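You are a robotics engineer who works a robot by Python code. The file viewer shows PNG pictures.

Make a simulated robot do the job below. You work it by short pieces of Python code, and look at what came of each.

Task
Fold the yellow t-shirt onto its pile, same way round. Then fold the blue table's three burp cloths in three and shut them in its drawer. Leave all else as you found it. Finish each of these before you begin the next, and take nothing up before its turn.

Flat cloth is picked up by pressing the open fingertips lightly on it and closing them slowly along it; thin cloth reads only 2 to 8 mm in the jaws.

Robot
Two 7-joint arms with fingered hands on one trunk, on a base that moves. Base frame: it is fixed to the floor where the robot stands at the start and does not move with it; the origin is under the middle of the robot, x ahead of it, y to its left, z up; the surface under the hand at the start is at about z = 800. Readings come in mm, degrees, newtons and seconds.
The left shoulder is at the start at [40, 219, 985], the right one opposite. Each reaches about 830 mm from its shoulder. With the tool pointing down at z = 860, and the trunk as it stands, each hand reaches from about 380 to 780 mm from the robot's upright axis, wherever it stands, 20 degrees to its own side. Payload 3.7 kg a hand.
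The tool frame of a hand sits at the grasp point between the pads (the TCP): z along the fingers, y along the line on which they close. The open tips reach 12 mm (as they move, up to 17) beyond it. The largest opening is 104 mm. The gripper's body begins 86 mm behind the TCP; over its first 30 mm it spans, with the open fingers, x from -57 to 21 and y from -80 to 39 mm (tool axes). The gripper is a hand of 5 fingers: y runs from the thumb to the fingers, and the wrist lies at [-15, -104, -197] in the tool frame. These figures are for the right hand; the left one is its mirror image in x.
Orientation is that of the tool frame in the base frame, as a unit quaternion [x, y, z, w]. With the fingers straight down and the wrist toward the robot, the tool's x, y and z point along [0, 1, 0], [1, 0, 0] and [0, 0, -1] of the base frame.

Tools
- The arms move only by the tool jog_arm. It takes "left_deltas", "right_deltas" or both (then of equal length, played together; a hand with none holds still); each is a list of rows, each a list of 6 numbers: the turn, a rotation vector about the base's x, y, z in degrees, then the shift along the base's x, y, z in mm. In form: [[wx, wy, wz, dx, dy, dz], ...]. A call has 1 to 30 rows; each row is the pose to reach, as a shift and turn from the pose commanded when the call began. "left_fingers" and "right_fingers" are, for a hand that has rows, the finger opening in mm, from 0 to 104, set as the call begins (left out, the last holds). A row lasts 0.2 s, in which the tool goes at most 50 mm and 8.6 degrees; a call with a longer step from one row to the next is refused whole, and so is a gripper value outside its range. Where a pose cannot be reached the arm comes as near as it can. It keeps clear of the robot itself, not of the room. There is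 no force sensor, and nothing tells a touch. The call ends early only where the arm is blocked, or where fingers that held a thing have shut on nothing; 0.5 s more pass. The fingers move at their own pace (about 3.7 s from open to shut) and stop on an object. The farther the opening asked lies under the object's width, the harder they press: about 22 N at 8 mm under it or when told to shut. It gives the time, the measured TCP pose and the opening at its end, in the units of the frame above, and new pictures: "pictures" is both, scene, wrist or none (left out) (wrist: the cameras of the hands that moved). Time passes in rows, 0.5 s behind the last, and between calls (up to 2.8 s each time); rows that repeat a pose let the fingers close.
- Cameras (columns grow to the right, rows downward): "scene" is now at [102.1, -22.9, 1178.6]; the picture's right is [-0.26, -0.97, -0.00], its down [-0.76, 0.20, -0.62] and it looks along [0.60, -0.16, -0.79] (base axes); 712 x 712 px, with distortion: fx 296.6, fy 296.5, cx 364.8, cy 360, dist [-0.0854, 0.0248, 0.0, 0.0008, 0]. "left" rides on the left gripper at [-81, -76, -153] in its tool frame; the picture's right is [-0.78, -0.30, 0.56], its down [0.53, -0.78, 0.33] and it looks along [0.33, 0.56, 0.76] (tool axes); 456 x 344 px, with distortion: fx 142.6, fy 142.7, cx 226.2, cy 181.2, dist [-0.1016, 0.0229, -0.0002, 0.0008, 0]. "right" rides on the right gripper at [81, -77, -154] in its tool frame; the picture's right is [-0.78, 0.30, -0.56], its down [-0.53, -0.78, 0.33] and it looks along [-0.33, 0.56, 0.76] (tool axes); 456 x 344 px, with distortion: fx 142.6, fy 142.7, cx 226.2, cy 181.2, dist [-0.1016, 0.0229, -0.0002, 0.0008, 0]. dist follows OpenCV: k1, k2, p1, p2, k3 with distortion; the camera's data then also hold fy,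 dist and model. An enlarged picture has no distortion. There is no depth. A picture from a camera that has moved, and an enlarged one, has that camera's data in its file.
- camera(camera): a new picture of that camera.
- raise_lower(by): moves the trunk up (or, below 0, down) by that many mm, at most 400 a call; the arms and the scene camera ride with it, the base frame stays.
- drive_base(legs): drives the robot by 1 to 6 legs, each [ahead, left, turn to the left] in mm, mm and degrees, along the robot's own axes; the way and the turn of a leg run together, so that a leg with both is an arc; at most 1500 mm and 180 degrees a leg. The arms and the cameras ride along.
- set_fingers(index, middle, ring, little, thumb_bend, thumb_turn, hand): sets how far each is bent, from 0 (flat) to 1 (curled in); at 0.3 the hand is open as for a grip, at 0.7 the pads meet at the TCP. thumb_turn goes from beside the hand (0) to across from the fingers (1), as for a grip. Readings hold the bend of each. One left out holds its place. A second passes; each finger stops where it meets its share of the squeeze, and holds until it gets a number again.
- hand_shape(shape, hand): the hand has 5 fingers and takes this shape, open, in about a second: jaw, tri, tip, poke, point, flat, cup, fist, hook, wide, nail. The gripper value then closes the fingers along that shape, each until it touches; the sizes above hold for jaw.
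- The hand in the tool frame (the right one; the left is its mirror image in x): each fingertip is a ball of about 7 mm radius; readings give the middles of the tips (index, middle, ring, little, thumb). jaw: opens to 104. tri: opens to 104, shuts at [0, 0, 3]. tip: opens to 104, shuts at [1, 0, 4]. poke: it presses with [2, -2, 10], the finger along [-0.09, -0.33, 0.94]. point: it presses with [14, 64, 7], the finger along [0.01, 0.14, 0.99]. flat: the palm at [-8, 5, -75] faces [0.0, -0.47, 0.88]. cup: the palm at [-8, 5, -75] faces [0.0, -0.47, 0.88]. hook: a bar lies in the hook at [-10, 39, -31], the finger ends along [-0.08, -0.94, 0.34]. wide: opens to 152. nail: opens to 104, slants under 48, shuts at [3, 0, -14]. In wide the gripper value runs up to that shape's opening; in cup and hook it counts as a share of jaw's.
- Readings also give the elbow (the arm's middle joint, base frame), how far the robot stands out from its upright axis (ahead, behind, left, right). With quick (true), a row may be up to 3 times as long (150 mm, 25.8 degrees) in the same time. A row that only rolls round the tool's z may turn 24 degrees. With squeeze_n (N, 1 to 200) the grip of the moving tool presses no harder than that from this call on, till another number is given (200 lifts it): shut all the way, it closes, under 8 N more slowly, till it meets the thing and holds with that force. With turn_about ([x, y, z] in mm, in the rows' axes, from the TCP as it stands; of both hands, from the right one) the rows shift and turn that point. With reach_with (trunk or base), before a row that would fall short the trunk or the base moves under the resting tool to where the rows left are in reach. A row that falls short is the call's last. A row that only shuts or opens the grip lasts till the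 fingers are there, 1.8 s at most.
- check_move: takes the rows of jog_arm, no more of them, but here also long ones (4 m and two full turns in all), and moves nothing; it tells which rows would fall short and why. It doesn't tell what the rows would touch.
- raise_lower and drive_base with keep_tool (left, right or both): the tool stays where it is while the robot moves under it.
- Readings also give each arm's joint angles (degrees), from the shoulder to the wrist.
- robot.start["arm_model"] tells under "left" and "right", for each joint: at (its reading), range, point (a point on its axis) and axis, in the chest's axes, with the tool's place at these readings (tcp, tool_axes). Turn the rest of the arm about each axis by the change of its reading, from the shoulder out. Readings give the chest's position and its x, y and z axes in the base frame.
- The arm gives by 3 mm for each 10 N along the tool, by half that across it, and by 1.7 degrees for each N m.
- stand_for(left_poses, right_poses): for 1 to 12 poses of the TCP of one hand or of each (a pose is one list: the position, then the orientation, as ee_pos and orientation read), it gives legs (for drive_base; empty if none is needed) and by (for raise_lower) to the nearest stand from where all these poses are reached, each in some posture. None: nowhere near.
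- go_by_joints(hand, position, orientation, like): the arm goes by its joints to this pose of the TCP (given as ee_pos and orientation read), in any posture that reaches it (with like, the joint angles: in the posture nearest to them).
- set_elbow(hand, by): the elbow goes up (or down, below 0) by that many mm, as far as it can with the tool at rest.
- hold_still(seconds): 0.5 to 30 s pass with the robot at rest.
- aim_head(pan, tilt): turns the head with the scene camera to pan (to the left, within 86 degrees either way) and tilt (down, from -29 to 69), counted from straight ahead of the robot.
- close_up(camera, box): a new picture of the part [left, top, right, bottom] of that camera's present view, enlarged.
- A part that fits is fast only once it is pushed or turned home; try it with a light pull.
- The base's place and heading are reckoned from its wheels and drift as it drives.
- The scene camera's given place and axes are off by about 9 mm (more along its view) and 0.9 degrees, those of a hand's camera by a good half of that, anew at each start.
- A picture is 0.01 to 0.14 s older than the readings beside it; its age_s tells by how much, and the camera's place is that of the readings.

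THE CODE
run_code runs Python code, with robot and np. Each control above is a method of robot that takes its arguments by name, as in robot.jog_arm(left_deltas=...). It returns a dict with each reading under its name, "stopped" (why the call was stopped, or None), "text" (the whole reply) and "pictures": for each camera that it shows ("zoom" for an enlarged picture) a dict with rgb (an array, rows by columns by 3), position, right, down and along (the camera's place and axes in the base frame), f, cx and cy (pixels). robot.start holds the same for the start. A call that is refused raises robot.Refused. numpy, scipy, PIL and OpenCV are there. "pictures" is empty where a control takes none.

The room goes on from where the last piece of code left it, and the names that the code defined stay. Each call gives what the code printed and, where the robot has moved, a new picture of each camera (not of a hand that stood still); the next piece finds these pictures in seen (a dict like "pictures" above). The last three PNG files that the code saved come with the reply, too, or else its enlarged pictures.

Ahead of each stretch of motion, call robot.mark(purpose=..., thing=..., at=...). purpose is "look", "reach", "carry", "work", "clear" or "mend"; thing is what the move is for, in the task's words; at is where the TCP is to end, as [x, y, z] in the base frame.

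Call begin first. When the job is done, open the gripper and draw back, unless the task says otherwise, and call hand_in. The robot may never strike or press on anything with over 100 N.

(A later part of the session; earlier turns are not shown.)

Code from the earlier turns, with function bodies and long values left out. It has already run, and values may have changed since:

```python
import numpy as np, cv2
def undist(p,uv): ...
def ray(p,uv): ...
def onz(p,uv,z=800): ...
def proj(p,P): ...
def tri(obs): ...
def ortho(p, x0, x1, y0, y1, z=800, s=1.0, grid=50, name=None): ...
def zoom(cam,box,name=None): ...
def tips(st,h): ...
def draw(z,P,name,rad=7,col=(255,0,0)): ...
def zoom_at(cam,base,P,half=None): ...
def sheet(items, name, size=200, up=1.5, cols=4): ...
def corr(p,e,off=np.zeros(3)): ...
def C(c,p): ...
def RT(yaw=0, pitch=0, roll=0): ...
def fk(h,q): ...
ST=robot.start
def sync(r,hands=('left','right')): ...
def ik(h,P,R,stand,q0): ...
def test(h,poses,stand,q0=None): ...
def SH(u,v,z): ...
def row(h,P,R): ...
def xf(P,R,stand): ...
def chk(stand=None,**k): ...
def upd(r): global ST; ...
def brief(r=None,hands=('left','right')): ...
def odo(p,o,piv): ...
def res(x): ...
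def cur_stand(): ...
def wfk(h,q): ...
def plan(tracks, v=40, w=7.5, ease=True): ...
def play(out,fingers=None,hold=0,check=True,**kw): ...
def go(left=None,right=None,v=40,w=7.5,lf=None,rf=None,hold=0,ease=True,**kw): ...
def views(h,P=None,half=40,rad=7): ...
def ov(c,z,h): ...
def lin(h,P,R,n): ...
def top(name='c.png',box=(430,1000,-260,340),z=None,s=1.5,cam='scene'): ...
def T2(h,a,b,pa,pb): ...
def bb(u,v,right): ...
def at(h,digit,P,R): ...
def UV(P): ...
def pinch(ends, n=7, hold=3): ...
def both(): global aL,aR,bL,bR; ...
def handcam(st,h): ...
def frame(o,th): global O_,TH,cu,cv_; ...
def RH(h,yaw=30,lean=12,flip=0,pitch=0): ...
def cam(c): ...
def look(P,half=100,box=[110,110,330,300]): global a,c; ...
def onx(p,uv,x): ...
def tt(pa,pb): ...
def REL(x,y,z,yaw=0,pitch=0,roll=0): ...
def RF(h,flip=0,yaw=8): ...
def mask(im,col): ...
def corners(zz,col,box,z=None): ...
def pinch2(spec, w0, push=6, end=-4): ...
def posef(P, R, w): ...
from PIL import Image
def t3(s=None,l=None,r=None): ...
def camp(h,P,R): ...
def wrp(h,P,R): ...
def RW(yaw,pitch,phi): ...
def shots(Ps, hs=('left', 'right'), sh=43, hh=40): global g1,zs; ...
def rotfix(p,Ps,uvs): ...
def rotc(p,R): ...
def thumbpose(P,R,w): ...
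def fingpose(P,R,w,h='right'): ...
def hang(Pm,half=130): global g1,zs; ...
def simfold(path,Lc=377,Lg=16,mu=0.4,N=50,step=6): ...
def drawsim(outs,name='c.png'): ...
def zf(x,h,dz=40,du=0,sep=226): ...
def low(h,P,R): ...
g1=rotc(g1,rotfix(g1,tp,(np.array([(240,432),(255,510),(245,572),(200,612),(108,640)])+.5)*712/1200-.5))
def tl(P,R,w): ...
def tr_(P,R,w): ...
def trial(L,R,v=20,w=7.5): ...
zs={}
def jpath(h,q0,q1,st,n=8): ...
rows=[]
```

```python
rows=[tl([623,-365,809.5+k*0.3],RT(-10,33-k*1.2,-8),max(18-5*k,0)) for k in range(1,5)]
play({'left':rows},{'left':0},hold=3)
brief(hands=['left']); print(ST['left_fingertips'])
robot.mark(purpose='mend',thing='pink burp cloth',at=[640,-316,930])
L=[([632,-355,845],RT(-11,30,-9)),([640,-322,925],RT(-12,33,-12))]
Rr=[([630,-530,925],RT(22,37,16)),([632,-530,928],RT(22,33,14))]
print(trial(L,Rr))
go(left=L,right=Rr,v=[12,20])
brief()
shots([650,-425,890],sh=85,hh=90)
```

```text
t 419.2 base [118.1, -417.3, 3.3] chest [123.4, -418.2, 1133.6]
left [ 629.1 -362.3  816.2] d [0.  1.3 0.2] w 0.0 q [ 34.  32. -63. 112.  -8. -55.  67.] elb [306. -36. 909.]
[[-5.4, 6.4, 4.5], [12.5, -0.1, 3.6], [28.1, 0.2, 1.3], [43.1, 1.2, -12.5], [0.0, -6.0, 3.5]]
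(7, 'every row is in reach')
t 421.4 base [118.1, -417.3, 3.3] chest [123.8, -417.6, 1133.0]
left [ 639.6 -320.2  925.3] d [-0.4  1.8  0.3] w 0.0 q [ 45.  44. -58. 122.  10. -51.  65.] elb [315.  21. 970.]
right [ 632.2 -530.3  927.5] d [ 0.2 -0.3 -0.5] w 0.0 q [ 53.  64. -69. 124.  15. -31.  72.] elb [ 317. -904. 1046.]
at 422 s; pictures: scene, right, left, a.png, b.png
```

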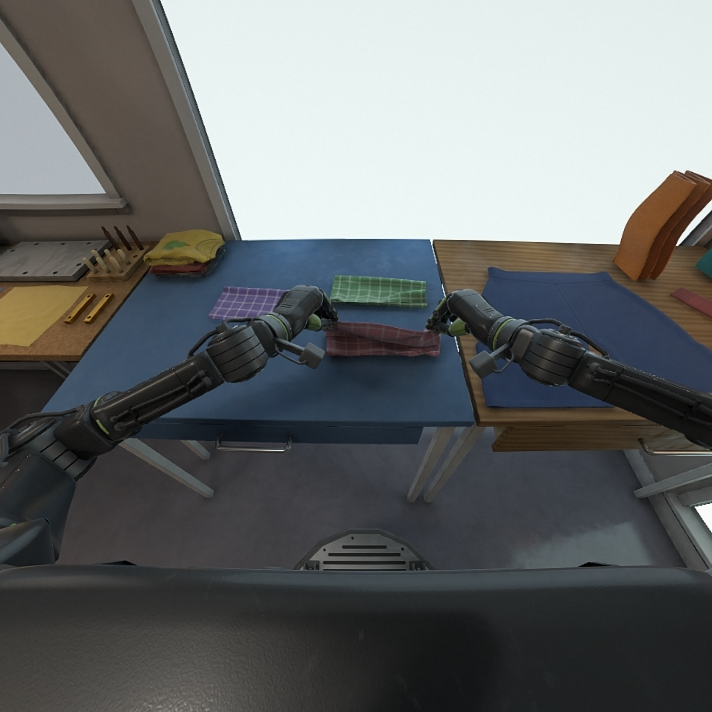

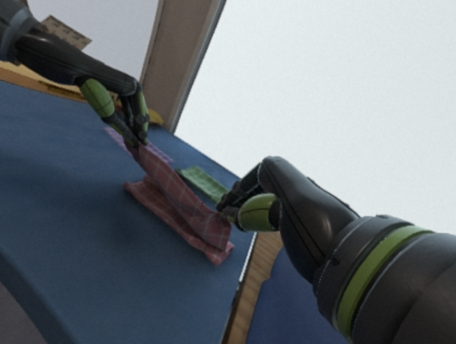

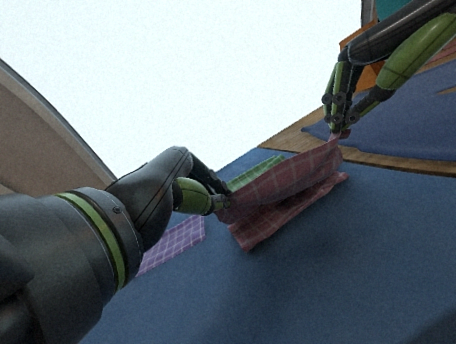

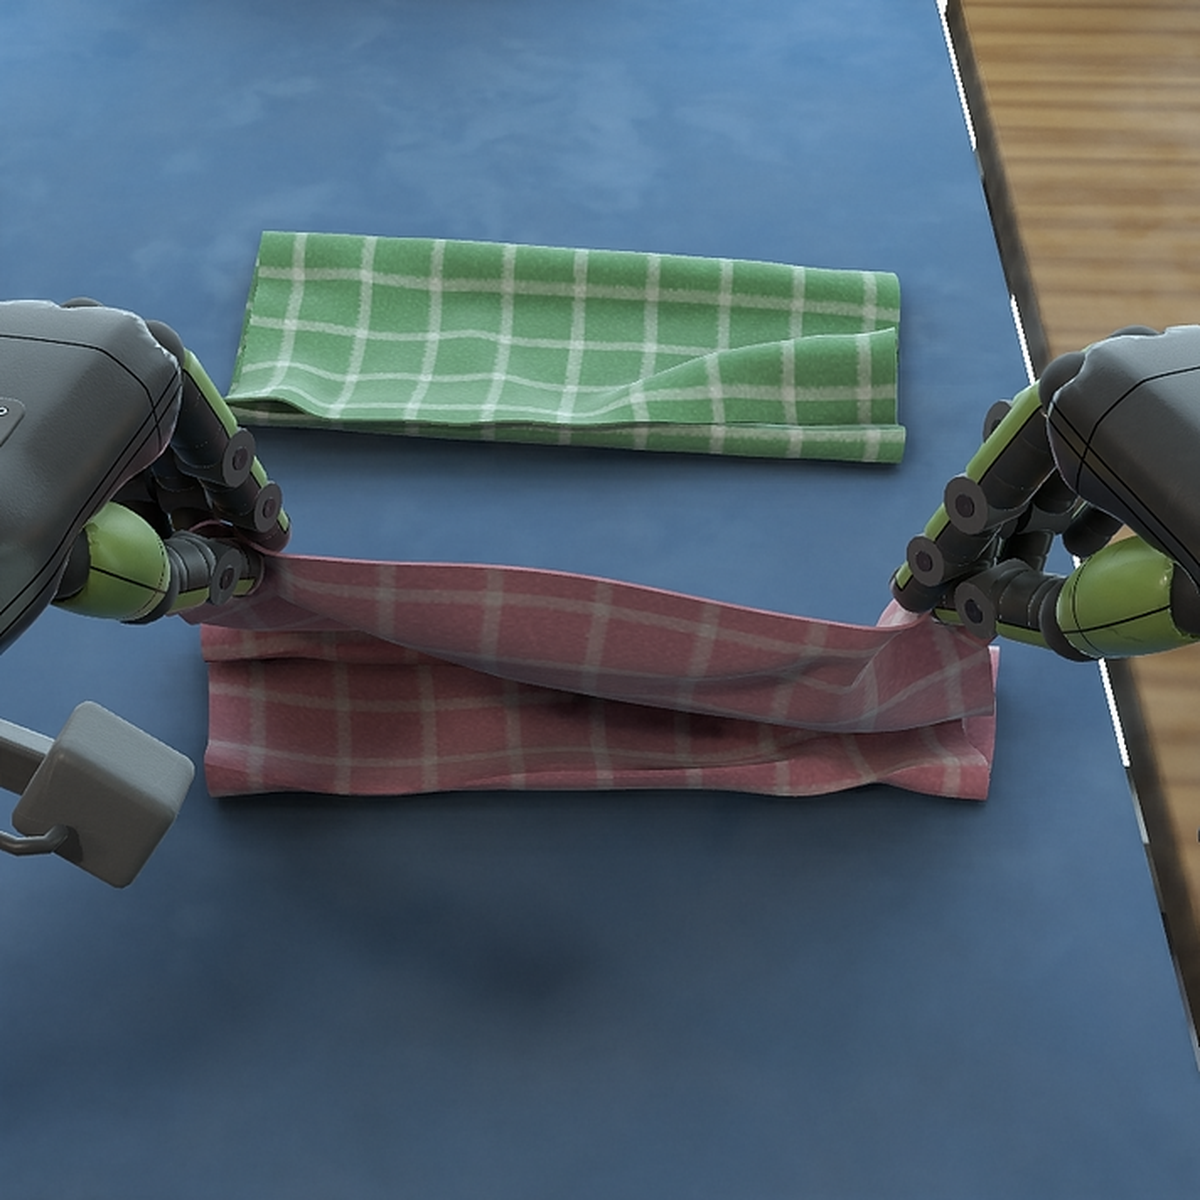

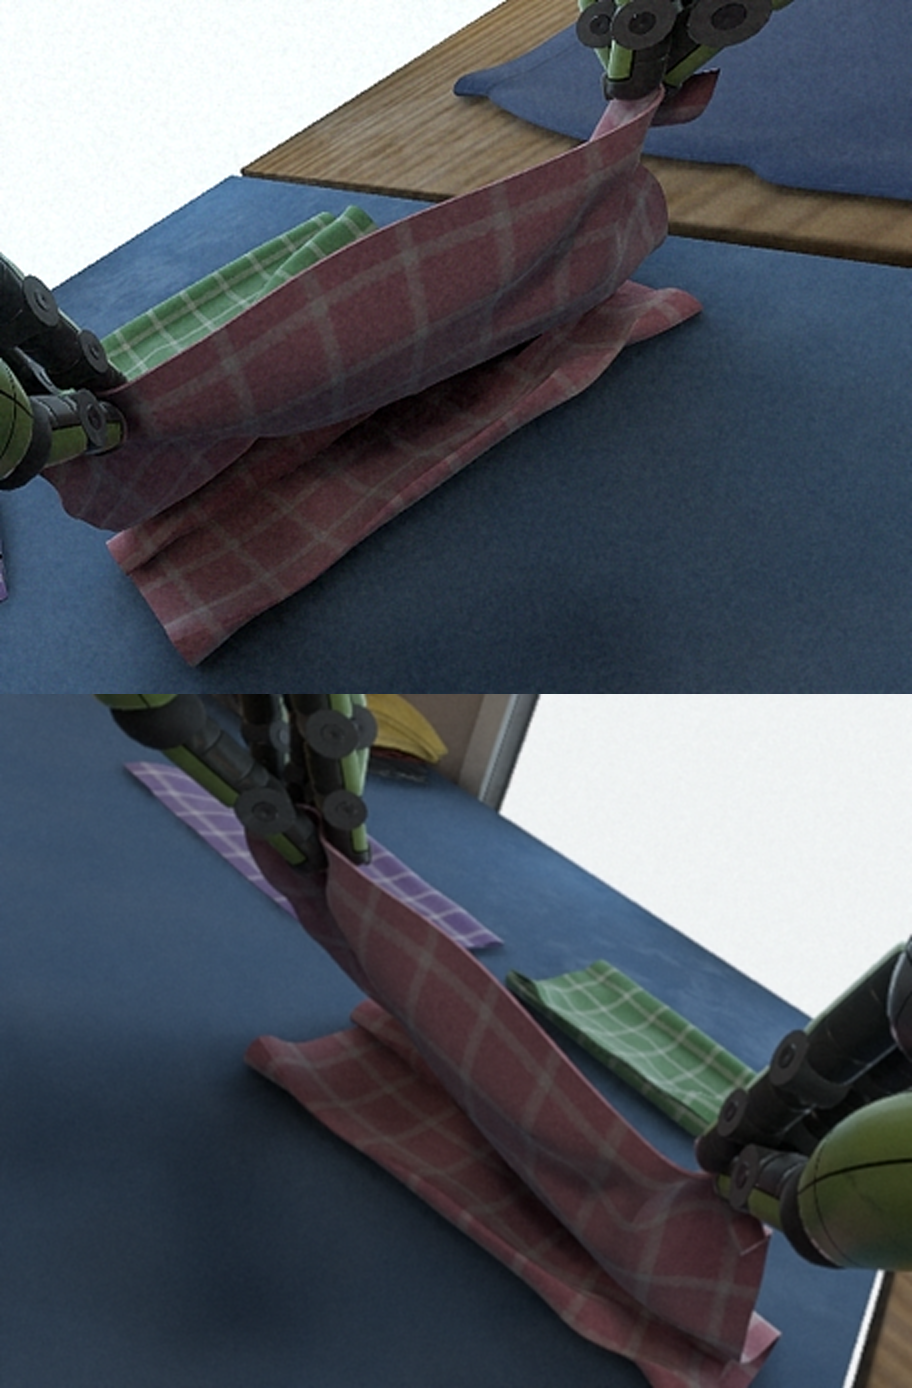

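```python
hd=np.radians(3.0); eu=np.array([np.cos(hd),np.sin(hd),0]); ev=np.array([-np.sin(hd),np.cos(hd),0])
YL=-304
robot.mark(purpose='mend',thing='pink burp cloth',at=[745,-312,1215])
pts=[(690,190),(712,290),(715,370),(740,412)]
L=[];Rr=[]
for (x,h) in pts:
    a,b=zf(x,h,dz=-6,du=-6,sep=214); L.append((a,RT(-12,33,-12))); Rr.append((b,RT(22,33,14)))
print(trial(L,Rr,v=25))
st=cur_stand(); test('left',L,st); test('right',Rr,st)
go(left=L,right=Rr,v=[24,26,20,14],hold=3)
brief()
hang([740,-420,1010],135)
```

```text
(14, 'every row is in reach')
left [ 690. -315.  989.] [ 56.  40. -56. 114.  25. -53.  57.] err 0.0 elbow [ 355.    9. 1003.]
left [ 712.  -313.9 1089. ] [ 74.  39. -58. 108.  40. -58.  53.] err 0.0 elbow [ 390.    4. 1072.]
left [ 715.  -313.7 1169. ] [ 88.  38. -61. 102.  51. -60.  52.] err 0.0 elbow [ 401.    0. 1135.]
left [ 740.  -312.4 1211. ] [ 95.  34. -63.  92.  57. -59.  46.] err 0.0 elbow [ 410.  -16. 1167.]
right [ 695.2 -529.   995. ] [ 63.  58. -64. 113.  41. -34.  51.] err 0.0 elbow [ 357. -882. 1059.]
right [ 717.2 -527.9 1095. ] [ 75.  53. -58. 107.  59. -44.  39.] err 0.0 elbow [ 387. -866. 1091.]
right [ 720.2 -527.7 1175. ] [ 85.  50. -56. 101.  68. -53.  35.] err 0.0 elbow [ 405. -851. 1128.]
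right [ 745.2 -526.4 1217. ] [ 91.  44. -57.  91.  72. -56.  29.] err 0.0 elbow [ 424. -829. 1151.]
t 425.9 base [118.1, -417.3, 3.3] chest [125.1, -417.6, 1133.8]
left [ 740.  -311.8 1211.3] d [0.  0.6 0.3] w 0.0 q [ 88.  31. -52.  93.  53. -66.  41.] elb [ 421.  -30. 1138.]
right [ 745.1 -526.7 1217.5] d [-0.1 -0.3  0.5] w 0.0 q [103.  48. -74.  91.  79. -47.  32.] elb [ 405. -844. 1190.]
at 426 s; pictures: scene, right, left, a.png
```

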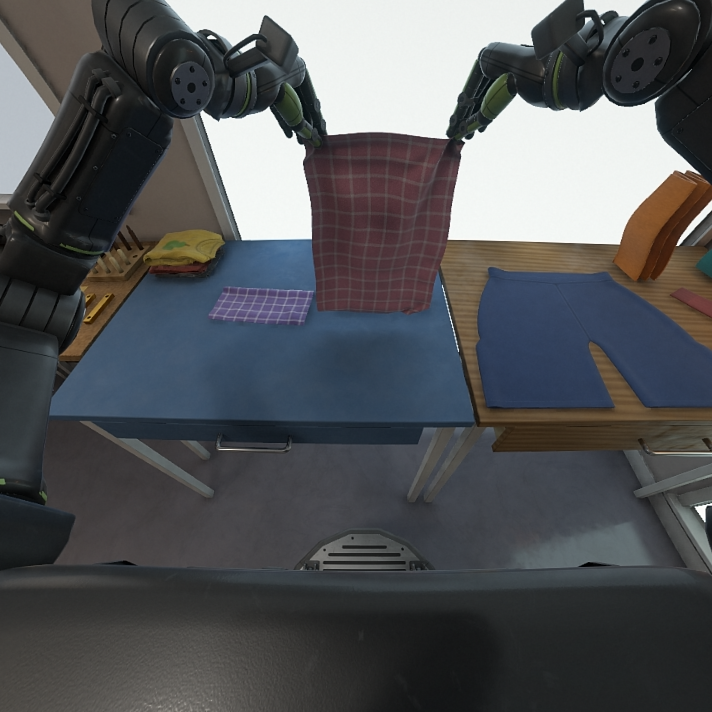

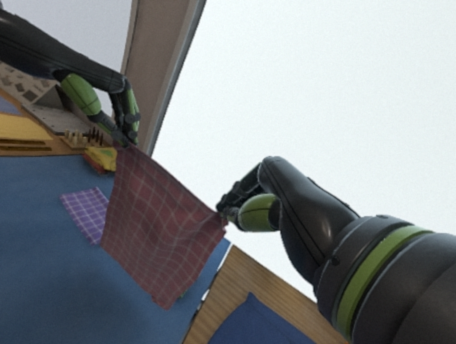

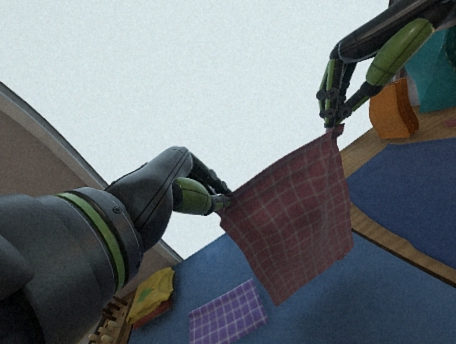

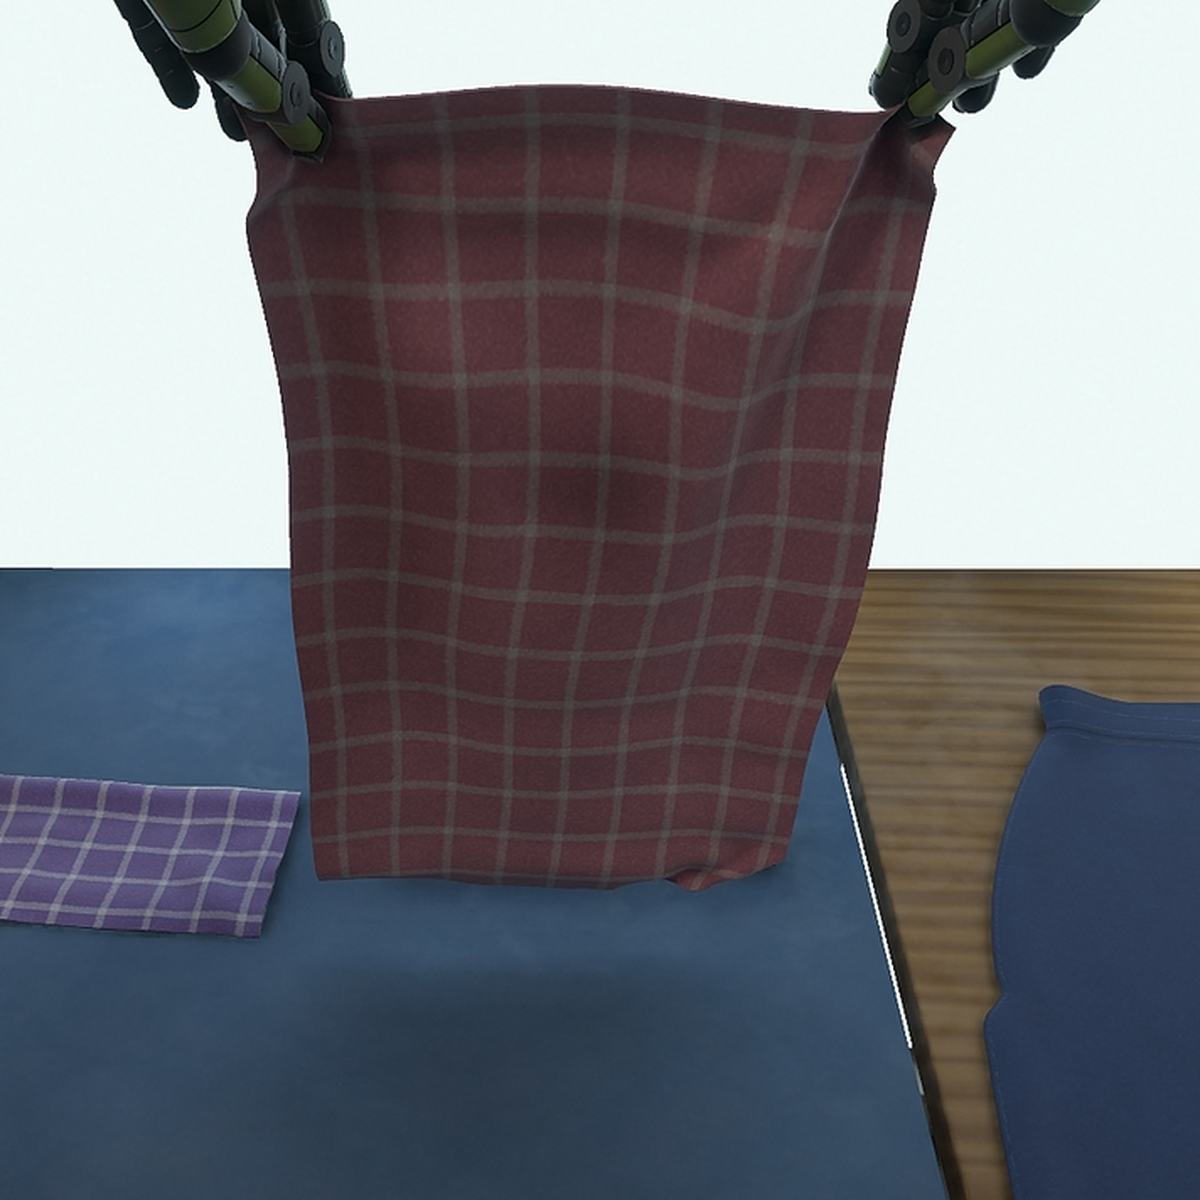

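```python
shots([755,-425,850],sh=64,hh=62)
```

```text
at 427 s; pictures: a.png, b.png
```

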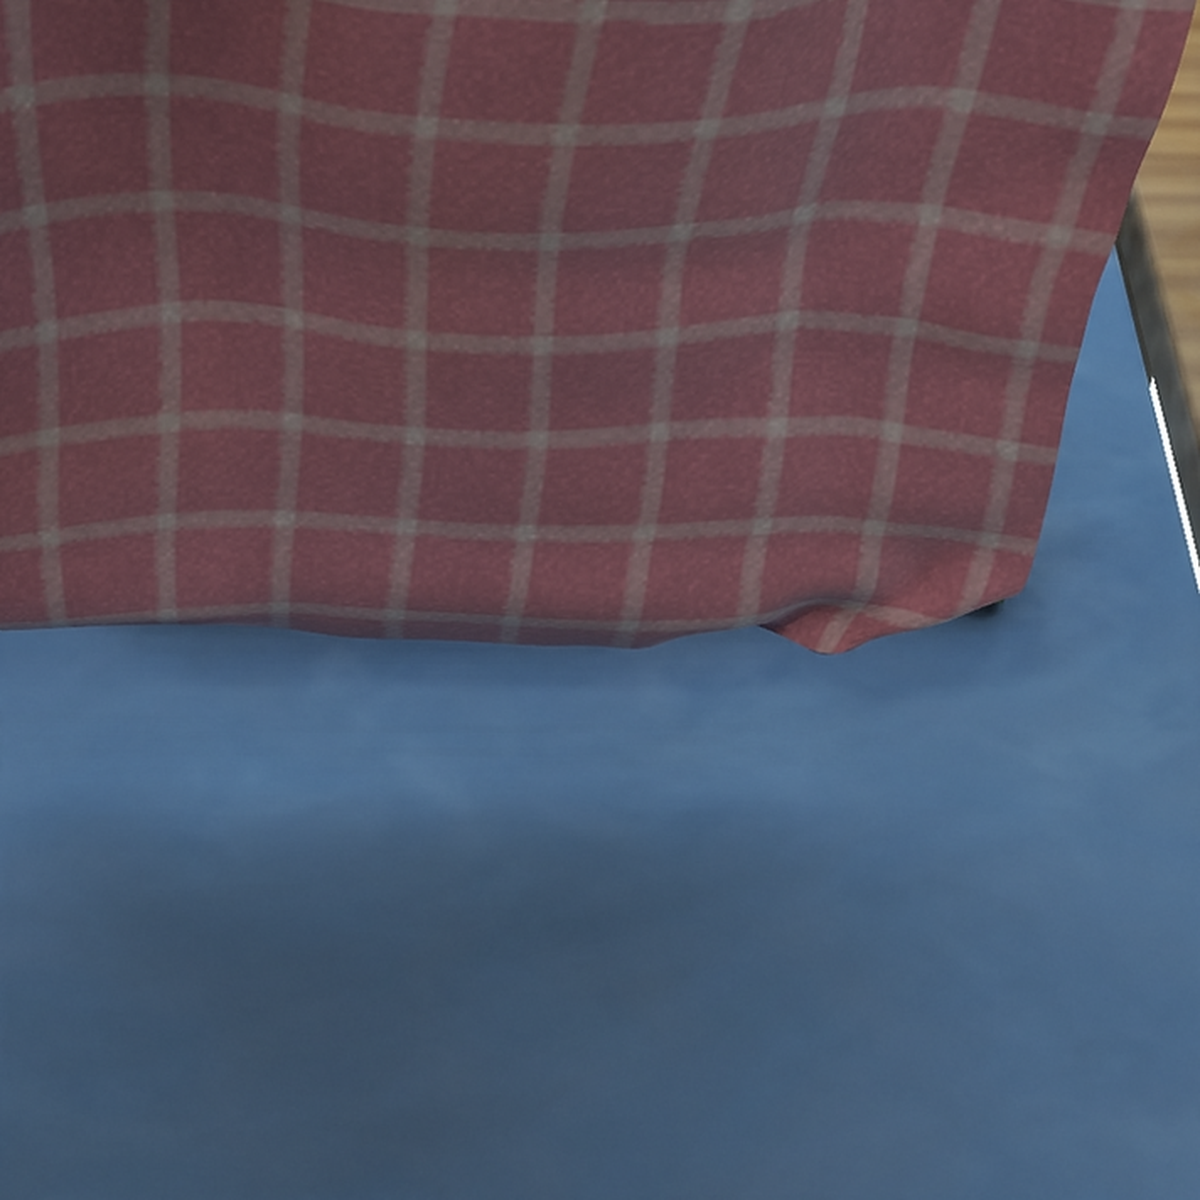

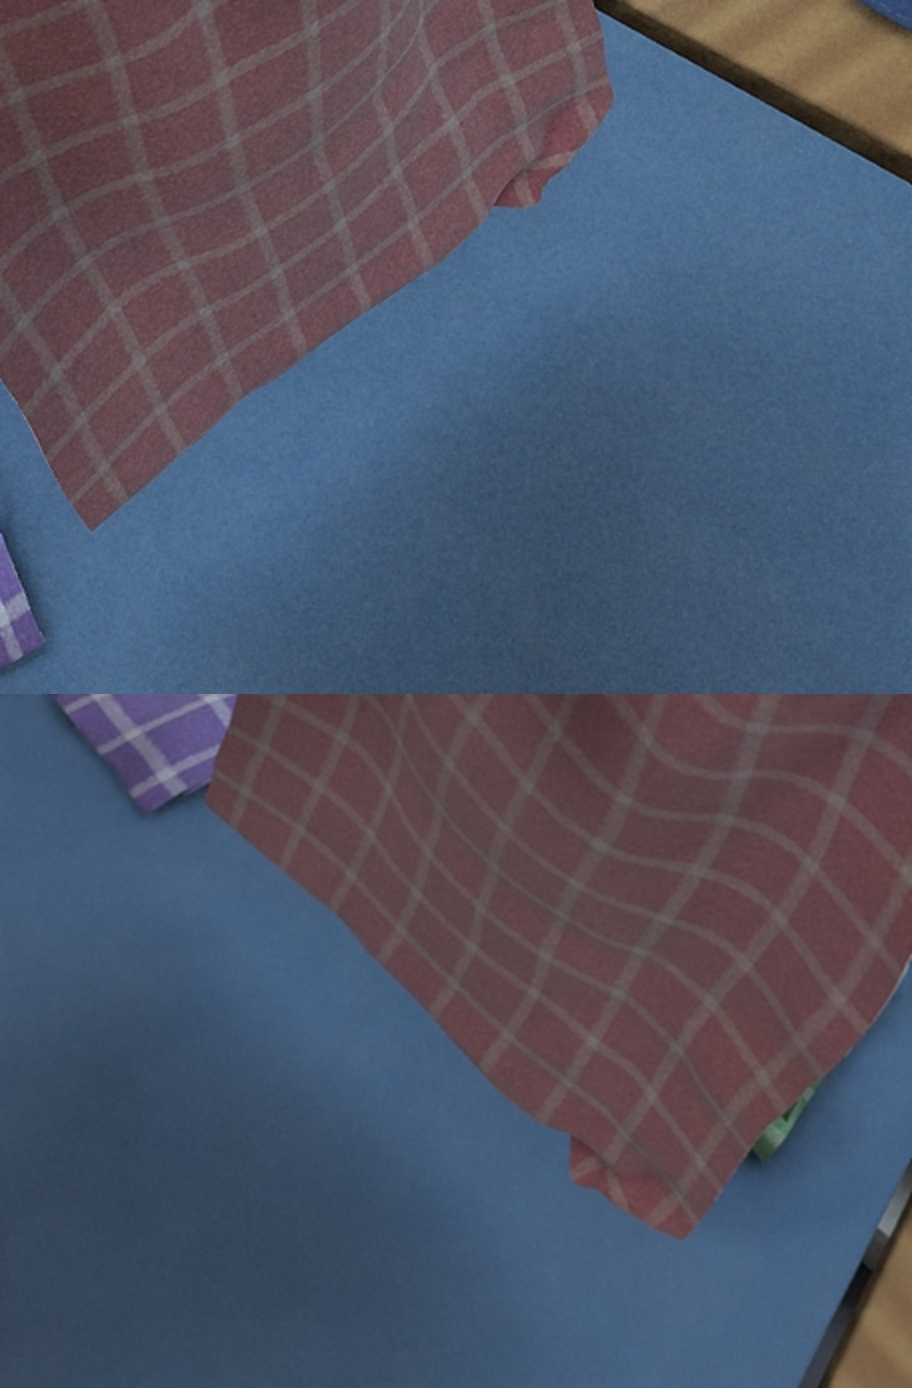

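```python
print('BL',t3(l=(92,531),r=(207,802)))
print('BR',t3(s=(1030,583),l=(611,100),r=(688,1238)))
print('kink',t3(s=(826,653),l=(533,206),r=(572,1180)))
print('x12,9',t3(s=(993,540),l=(583,87),r=(704,1162)))
print('x12,5',t3(s=(527,533),l=(287,310),r=(510,1037)))
print('x12,2',t3(s=(165,520),l=(96,462)))
hang([750,-420,1010],135)
b=cam('left'); zl=C('left',zoom_at('left',b,[750,-430,1000],130)); b=cam('right'); zr=C('right',zoom_at('right',b,[750,-410,1000],130))
Image.fromarray(np.vstack([cv2.resize(z['rgb'],None,fx=2,fy=2,interpolation=cv2.INTER_CUBIC) for z in (zl,zr)])).save('b.png')
```

```text
BL (array([ 749.7, -272.6,  856.9]), [0.5, 0.5])
BR (array([ 768. , -538.6,  858.4]), [0.7, 2.9, 2.2])
kink (array([ 762.8, -489.3,  837. ]), [1.3, 3.3, 2.2])
x12,9 (array([ 776.6, -529.2,  867.9]), [3.0, 3.7, 4.7])
x12,5 (array([ 788.9, -407.4,  831.4]), [14.7, 21.3, 22.8])
x12,2 (array([ 762.8, -301.3,  871. ]), [14.4, 14.4])
at 427 s; pictures: a.png, b.png
```

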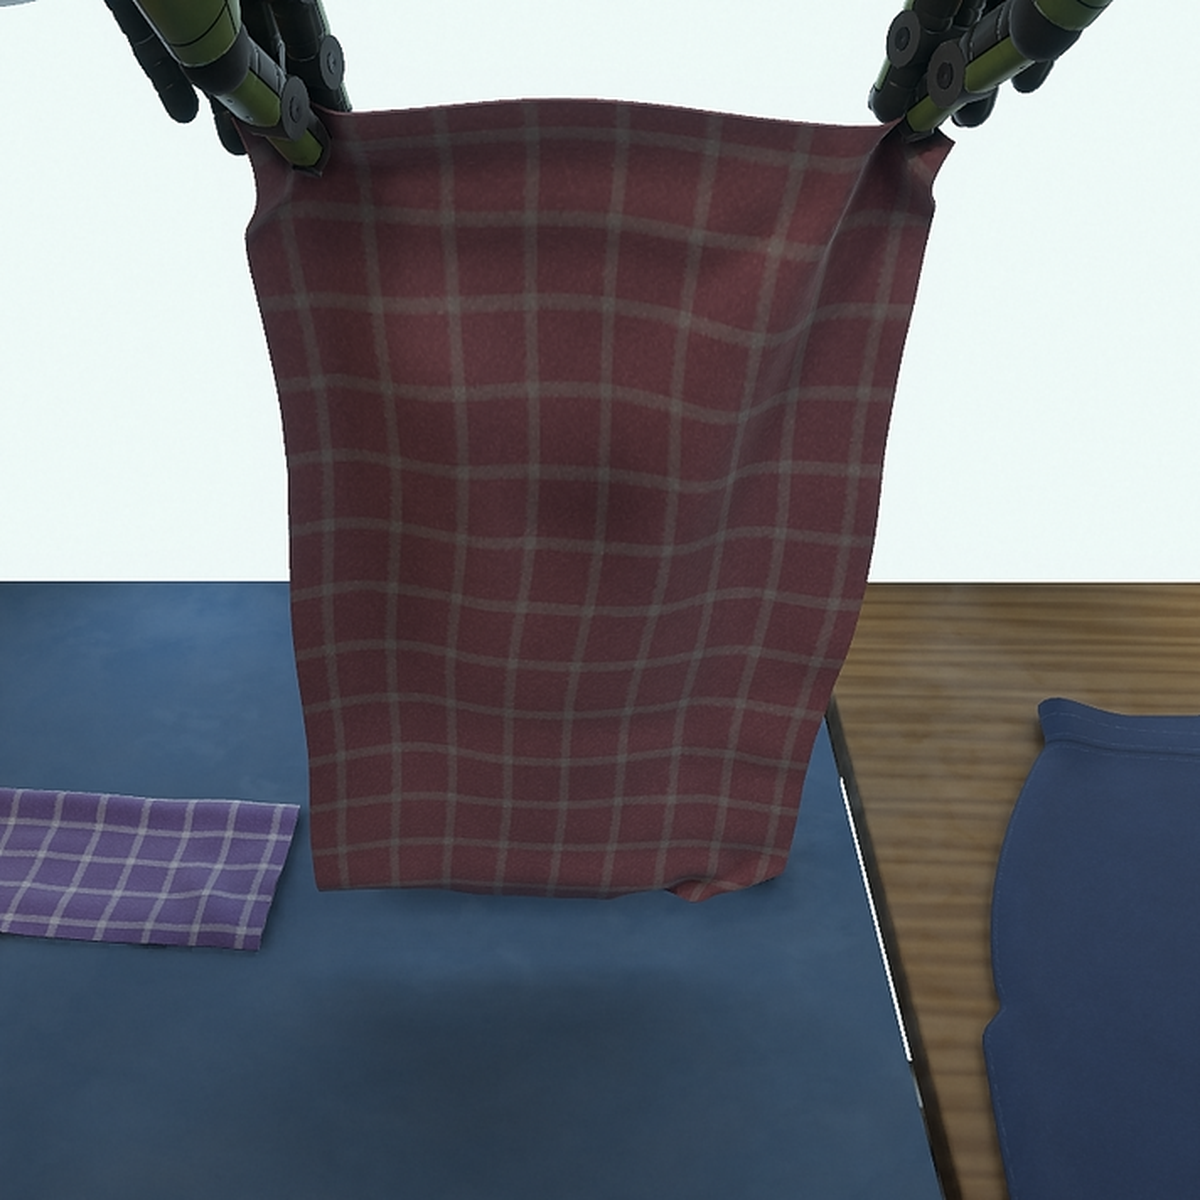

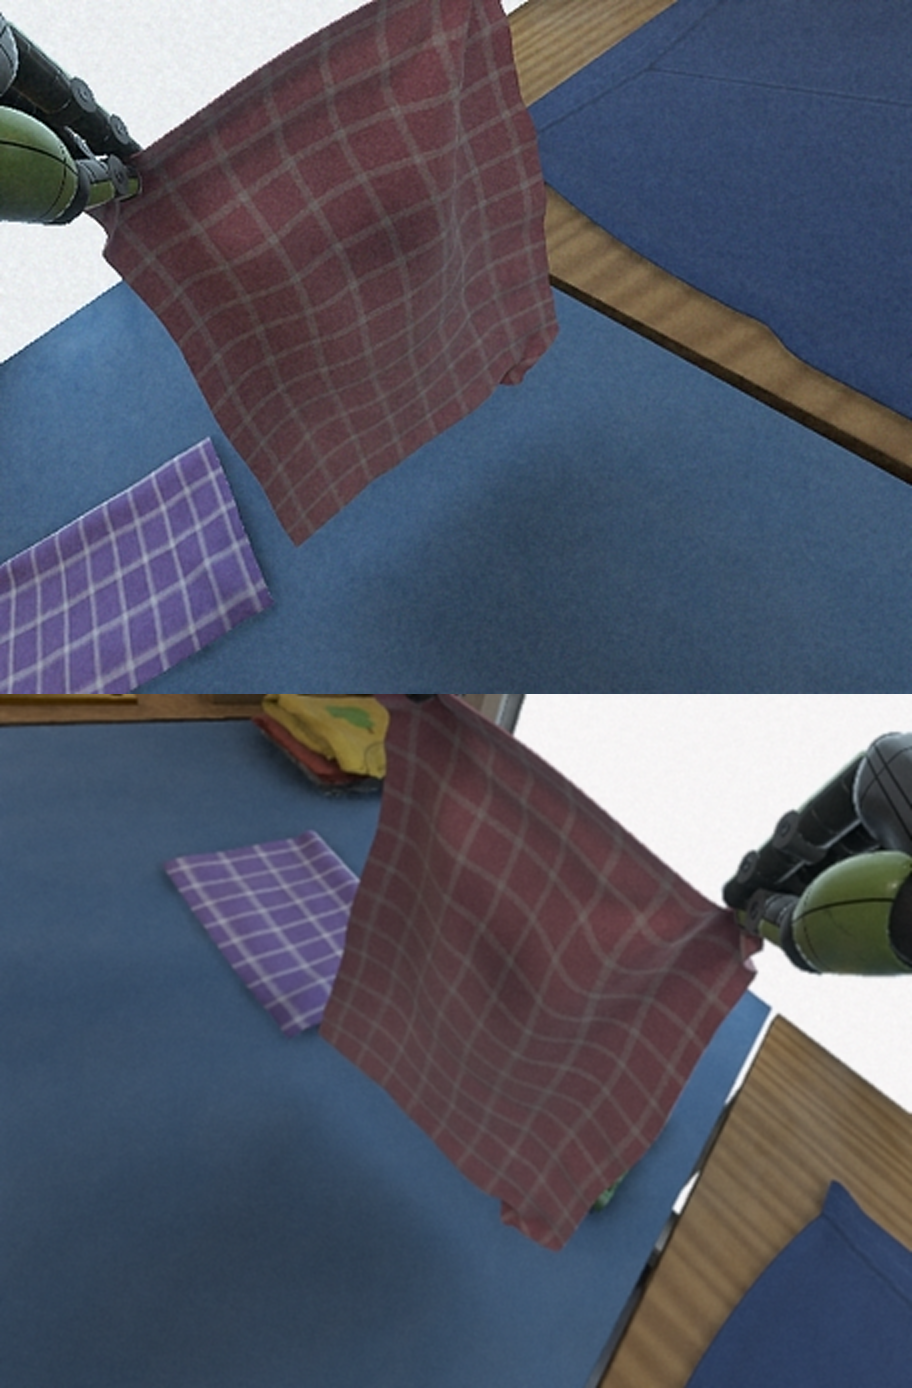

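```python
robot.mark(purpose='work',thing='pink burp cloth',at=[573,-321,1059])
def mk(pts):
    L=[];Rr=[]
    for (x,h,pl,pr) in pts:
        a,b=zf(x,h,dz=-6,du=-6,sep=215); L.append((a,RT(*pl))); Rr.append((b,RT(*pr)))
    return L,Rr
L,Rr=mk([(736,372,(-12,33,-12),(22,33,14)),(718,349,(-12,33,-12),(22,33,14)),(660,335,(-13,33,-12),(24,33,15)),(573,260,(-16,31,-12),(28,31,18))])
print(trial(L,Rr,v=18))
st=cur_stand(); test('left',L,st); test('right',Rr,st)
print(np.linalg.norm(camp('left',*L[-1])-camp('right',*Rr[-1])))
go(left=L,right=Rr,v=[14,10,16,18])
brief()
shots([690,-410,815],sh=70,hh=70)
```

```text
(15, 'every row is in reach')
left [ 736.  -312.6 1171. ] [ 87.  36. -60.  97.  51. -59.  48.] err 0.0 elbow [ 410.  -10. 1132.]
left [ 718.  -313.5 1148. ] [ 86.  39. -63. 104.  48. -58.  53.] err 0.0 elbow [ 399.    4. 1126.]
left [ 660.  -316.6 1134. ] [ 86.  45. -65. 117.  46. -61.  62.] err 0.0 elbow [ 376.   30. 1127.]
left [ 573.  -321.1 1059. ] [ 76.  53. -66. 137.  37. -63.  71.] err 0.0 elbow [ 338.   59. 1093.]
right [ 741.3 -527.6 1177. ] [ 91.  49. -64.  96.  71. -48.  34.] err 0.0 elbow [ 409. -849. 1148.]
right [ 723.3 -528.6 1154. ] [ 85.  51. -60. 102.  67. -49.  37.] err 0.0 elbow [ 400. -858. 1126.]
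right [ 665.3 -531.6 1140. ] [ 80.  59. -57. 115.  67. -48.  41.] err 0.0 elbow [ 367. -887. 1116.]
right [ 578.3 -536.2 1065. ] [ 66.  74. -55. 132.  65. -37.  45.] err 0.0 elbow [ 293. -927. 1102.]
258.639039010237
t 431.3 base [118.1, -417.3, 3.3] chest [123.4, -417.8, 1133.7]
left [ 573.4 -320.7 1059.1] d [0.4 0.4 0.1] w 0.0 q [ 65.  50. -53. 137.  38. -68.  64.] elb [ 339.   46. 1054.]
right [ 578.5 -535.8 1064.9] d [ 0.2  0.4 -0.1] w 0.0 q [ 86.  75. -77. 132.  63. -32.  50.] elb [ 290. -930. 1131.]
at 432 s; pictures: scene, right, left, a.png, b.png
```

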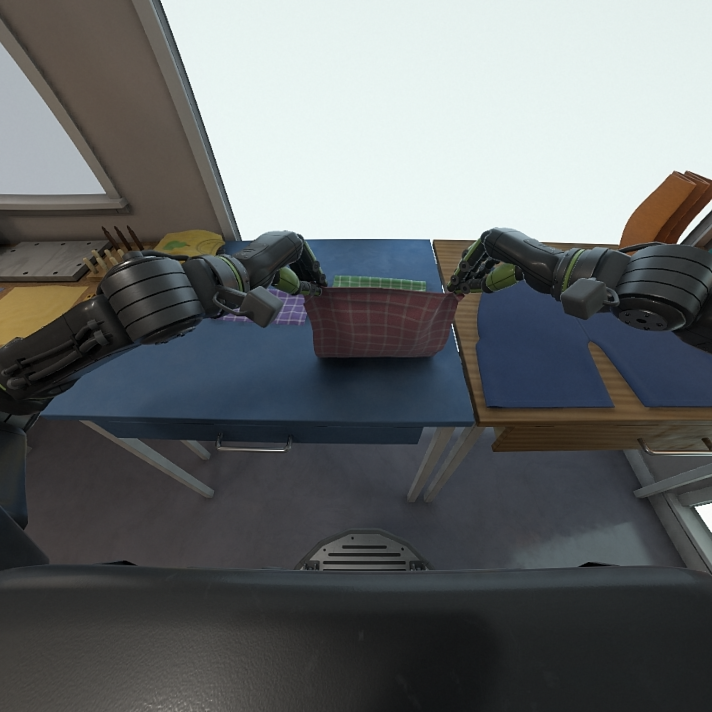

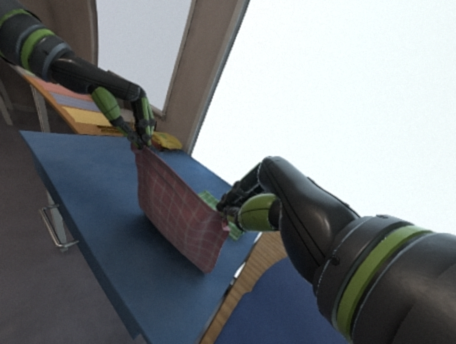

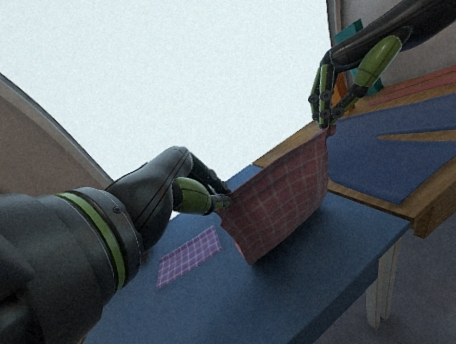

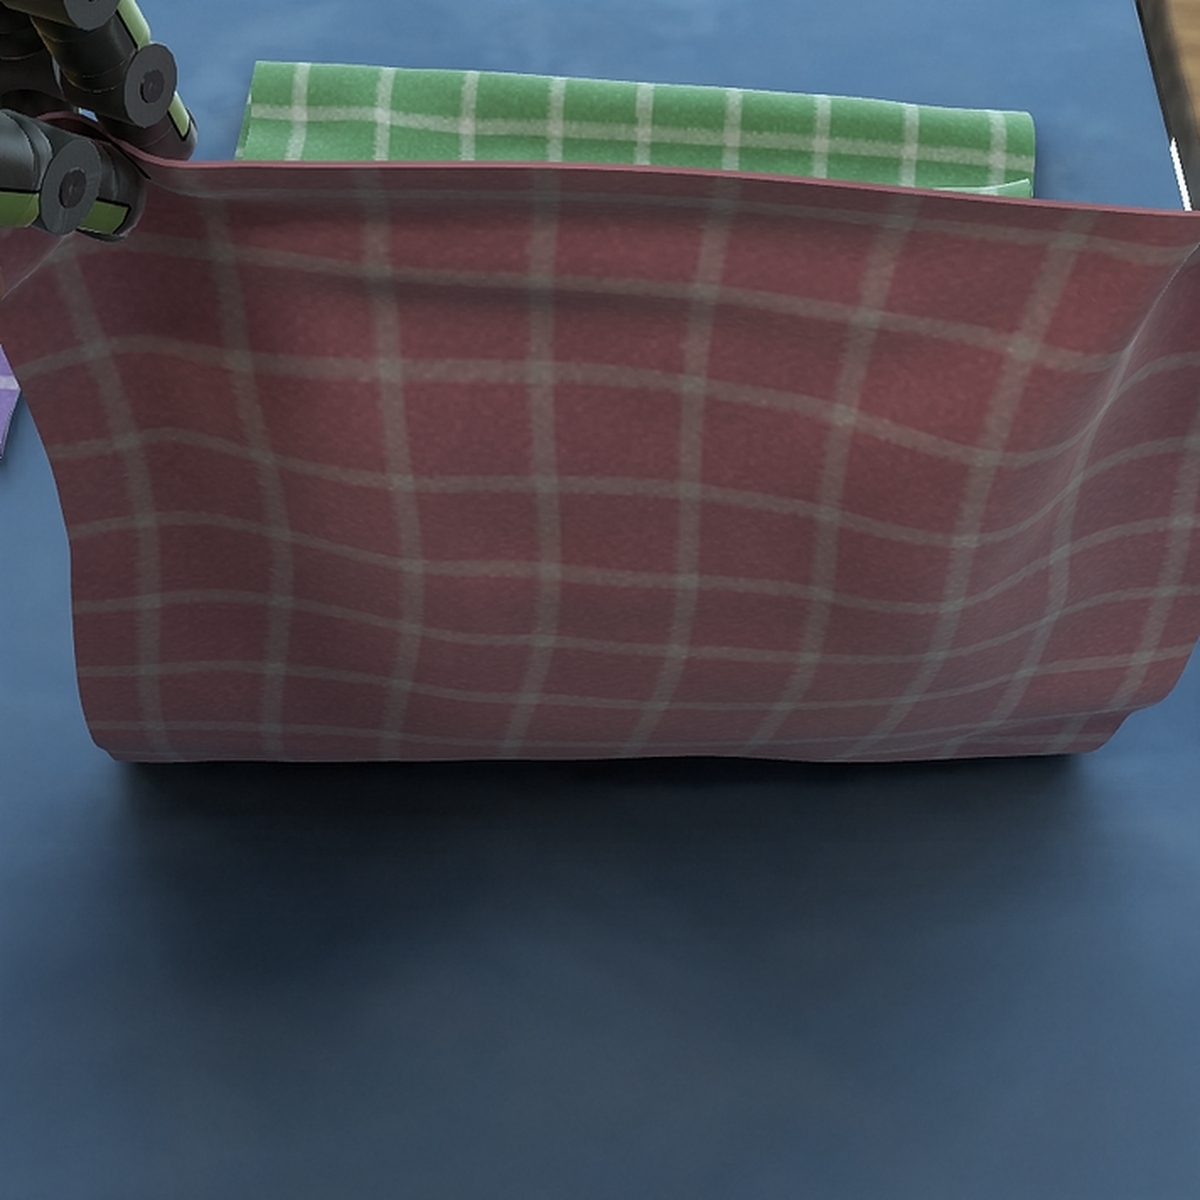

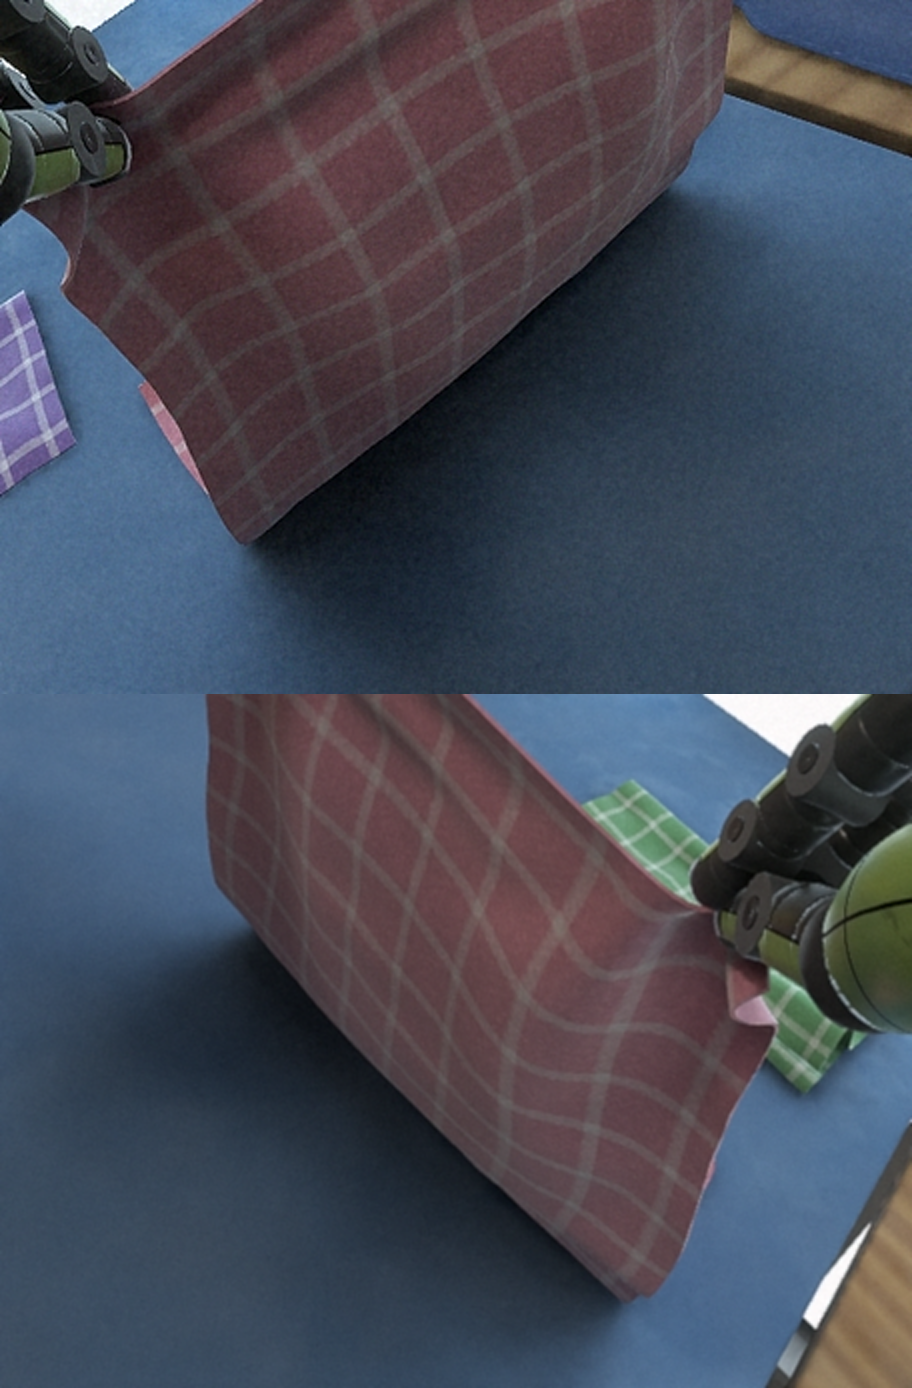

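```python
def onz(g,uv,z):
    d=ray(g,[uv])[0]; return g['position']+d*(z-g['position'][2])/d[2]
def zl_(p,z): return onz(zs['left'],(np.array(p)+.5)/2-.5,z)
def zr_(p,z): return onz(zs['right'],(np.array([p[0],p[1]-694])+.5)/2-.5,z)
def zs_(p,z): return onz(g1,(np.array(p)+.5)*712/1200-.5,z)
print('hem left',zl_((140,385),802),'purple near right corner',zl_((75,441),803))
print('foot L',zs_((108,755),810),zs_((108,755),820),'foot mid',zs_((600,758),808),'foot R',zs_((1095,750),808))
print(t3(s=(100,747),l=(243,543),r=(218,888)), t3(s=(1098,749),l=(688,168),r=(625,1301)))
b=cam('left'); z=C('left',zoom_at('left',b,[720,-280,802],38)); Image.fromarray(cv2.resize(z['rgb'],None,fx=2,fy=2,interpolation=cv2.INTER_CUBIC)).save('c.png')
```

```text
hem left [ 757.7 -272.9  802. ] purple near right corner [ 751.4 -228.1  803. ]
foot L [ 636.8 -282.4  810. ] [ 628.8 -284.9  820. ] foot mid [ 644.4 -414.2  808. ] foot R [ 654.2 -547.3  808. ]
(array([ 626.5, -285. ,  831.3]), [3.2, 2.0, 1.5]) (array([ 656.3, -548.7,  809.9]), [2.6, 2.8, 0.3])
at 432 s; pictures: c.png
```

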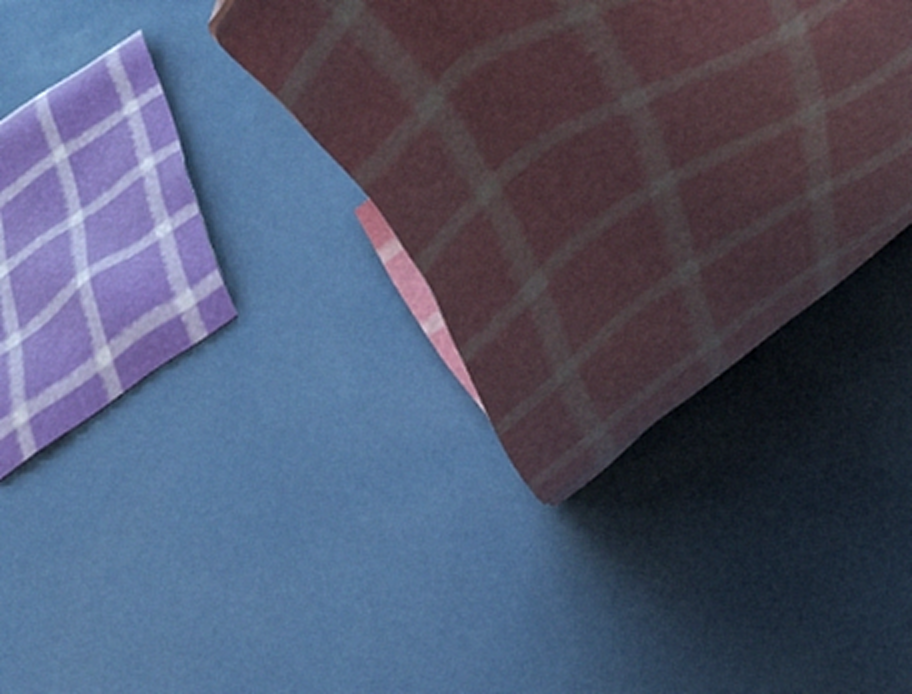

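```python
robot.mark(purpose='work',thing='pink burp cloth',at=[822,-308,927])
L,Rr=mk([(574,248,(-16,30,-12),(28,30,18)),(604,232,(-15,28,-12),(27,28,17)),(698,174,(-13,22,-12),(24,23,14)),(820,128,(-10,16,-12),(22,18,10))])
print(trial(L,Rr,v=18))
st=cur_stand(); test('left',L,st); test('right',Rr,st)
go(left=L,right=Rr,v=[8,14,20,18])
brief()
shots([720,-420,830],sh=75,hh=75)
```

```text
(17, 'every row is in reach')
left [ 574.  -321.1 1047. ] [ 69.  52. -61. 137.  36. -65.  67.] err 0.0 elbow [ 337.   53. 1069.]
left [ 604.  -319.5 1031. ] [ 70.  50. -64. 130.  37. -62.  66.] err 0.0 elbow [ 346.   46. 1069.]
left [ 698.  -314.6  973. ] [ 68.  40. -65. 106.  40. -54.  54.] err 0.0 elbow [ 377.    8. 1045.]
left [ 820.  -308.2  927. ] [ 71.  22. -64.  66.  52. -46.  32.] err 0.0 elbow [ 430.  -76. 1044.]
right [ 579.3 -536.1 1053. ] [ 74.  74. -66. 132.  64. -34.  47.] err 0.0 elbow [ 291. -928. 1114.]
right [ 609.3 -534.5 1037. ] [ 68.  69. -61. 126.  63. -38.  44.] err 0.0 elbow [ 316. -915. 1094.]
right [ 703.3 -529.6  979. ] [ 65.  53. -61. 106.  59. -42.  35.] err 0.0 elbow [ 376. -866. 1056.]
right [ 825.3 -523.2  933. ] [ 68.  32. -60.  69.  64. -44.  14.] err 0.0 elbow [ 444. -772. 1042.]
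t 435.9 base [118.1, -417.3, 3.3] chest [125.5, -417.8, 1133.4]
left [ 820.1 -307.2  926.7] d [ 0.1  1.  -0.3] w 0.0 q [ 71.  23. -64.  67.  52. -46.  33.] elb [ 428.  -73. 1044.]
right [ 824.7 -524.5  932.7] d [-0.6 -1.3 -0.3] w 0.0 q [ 83.  36. -88.  70.  76. -31.  22.] elb [ 449. -791. 1104.]
at 436 s; pictures: scene, right, left, a.png, b.png
```

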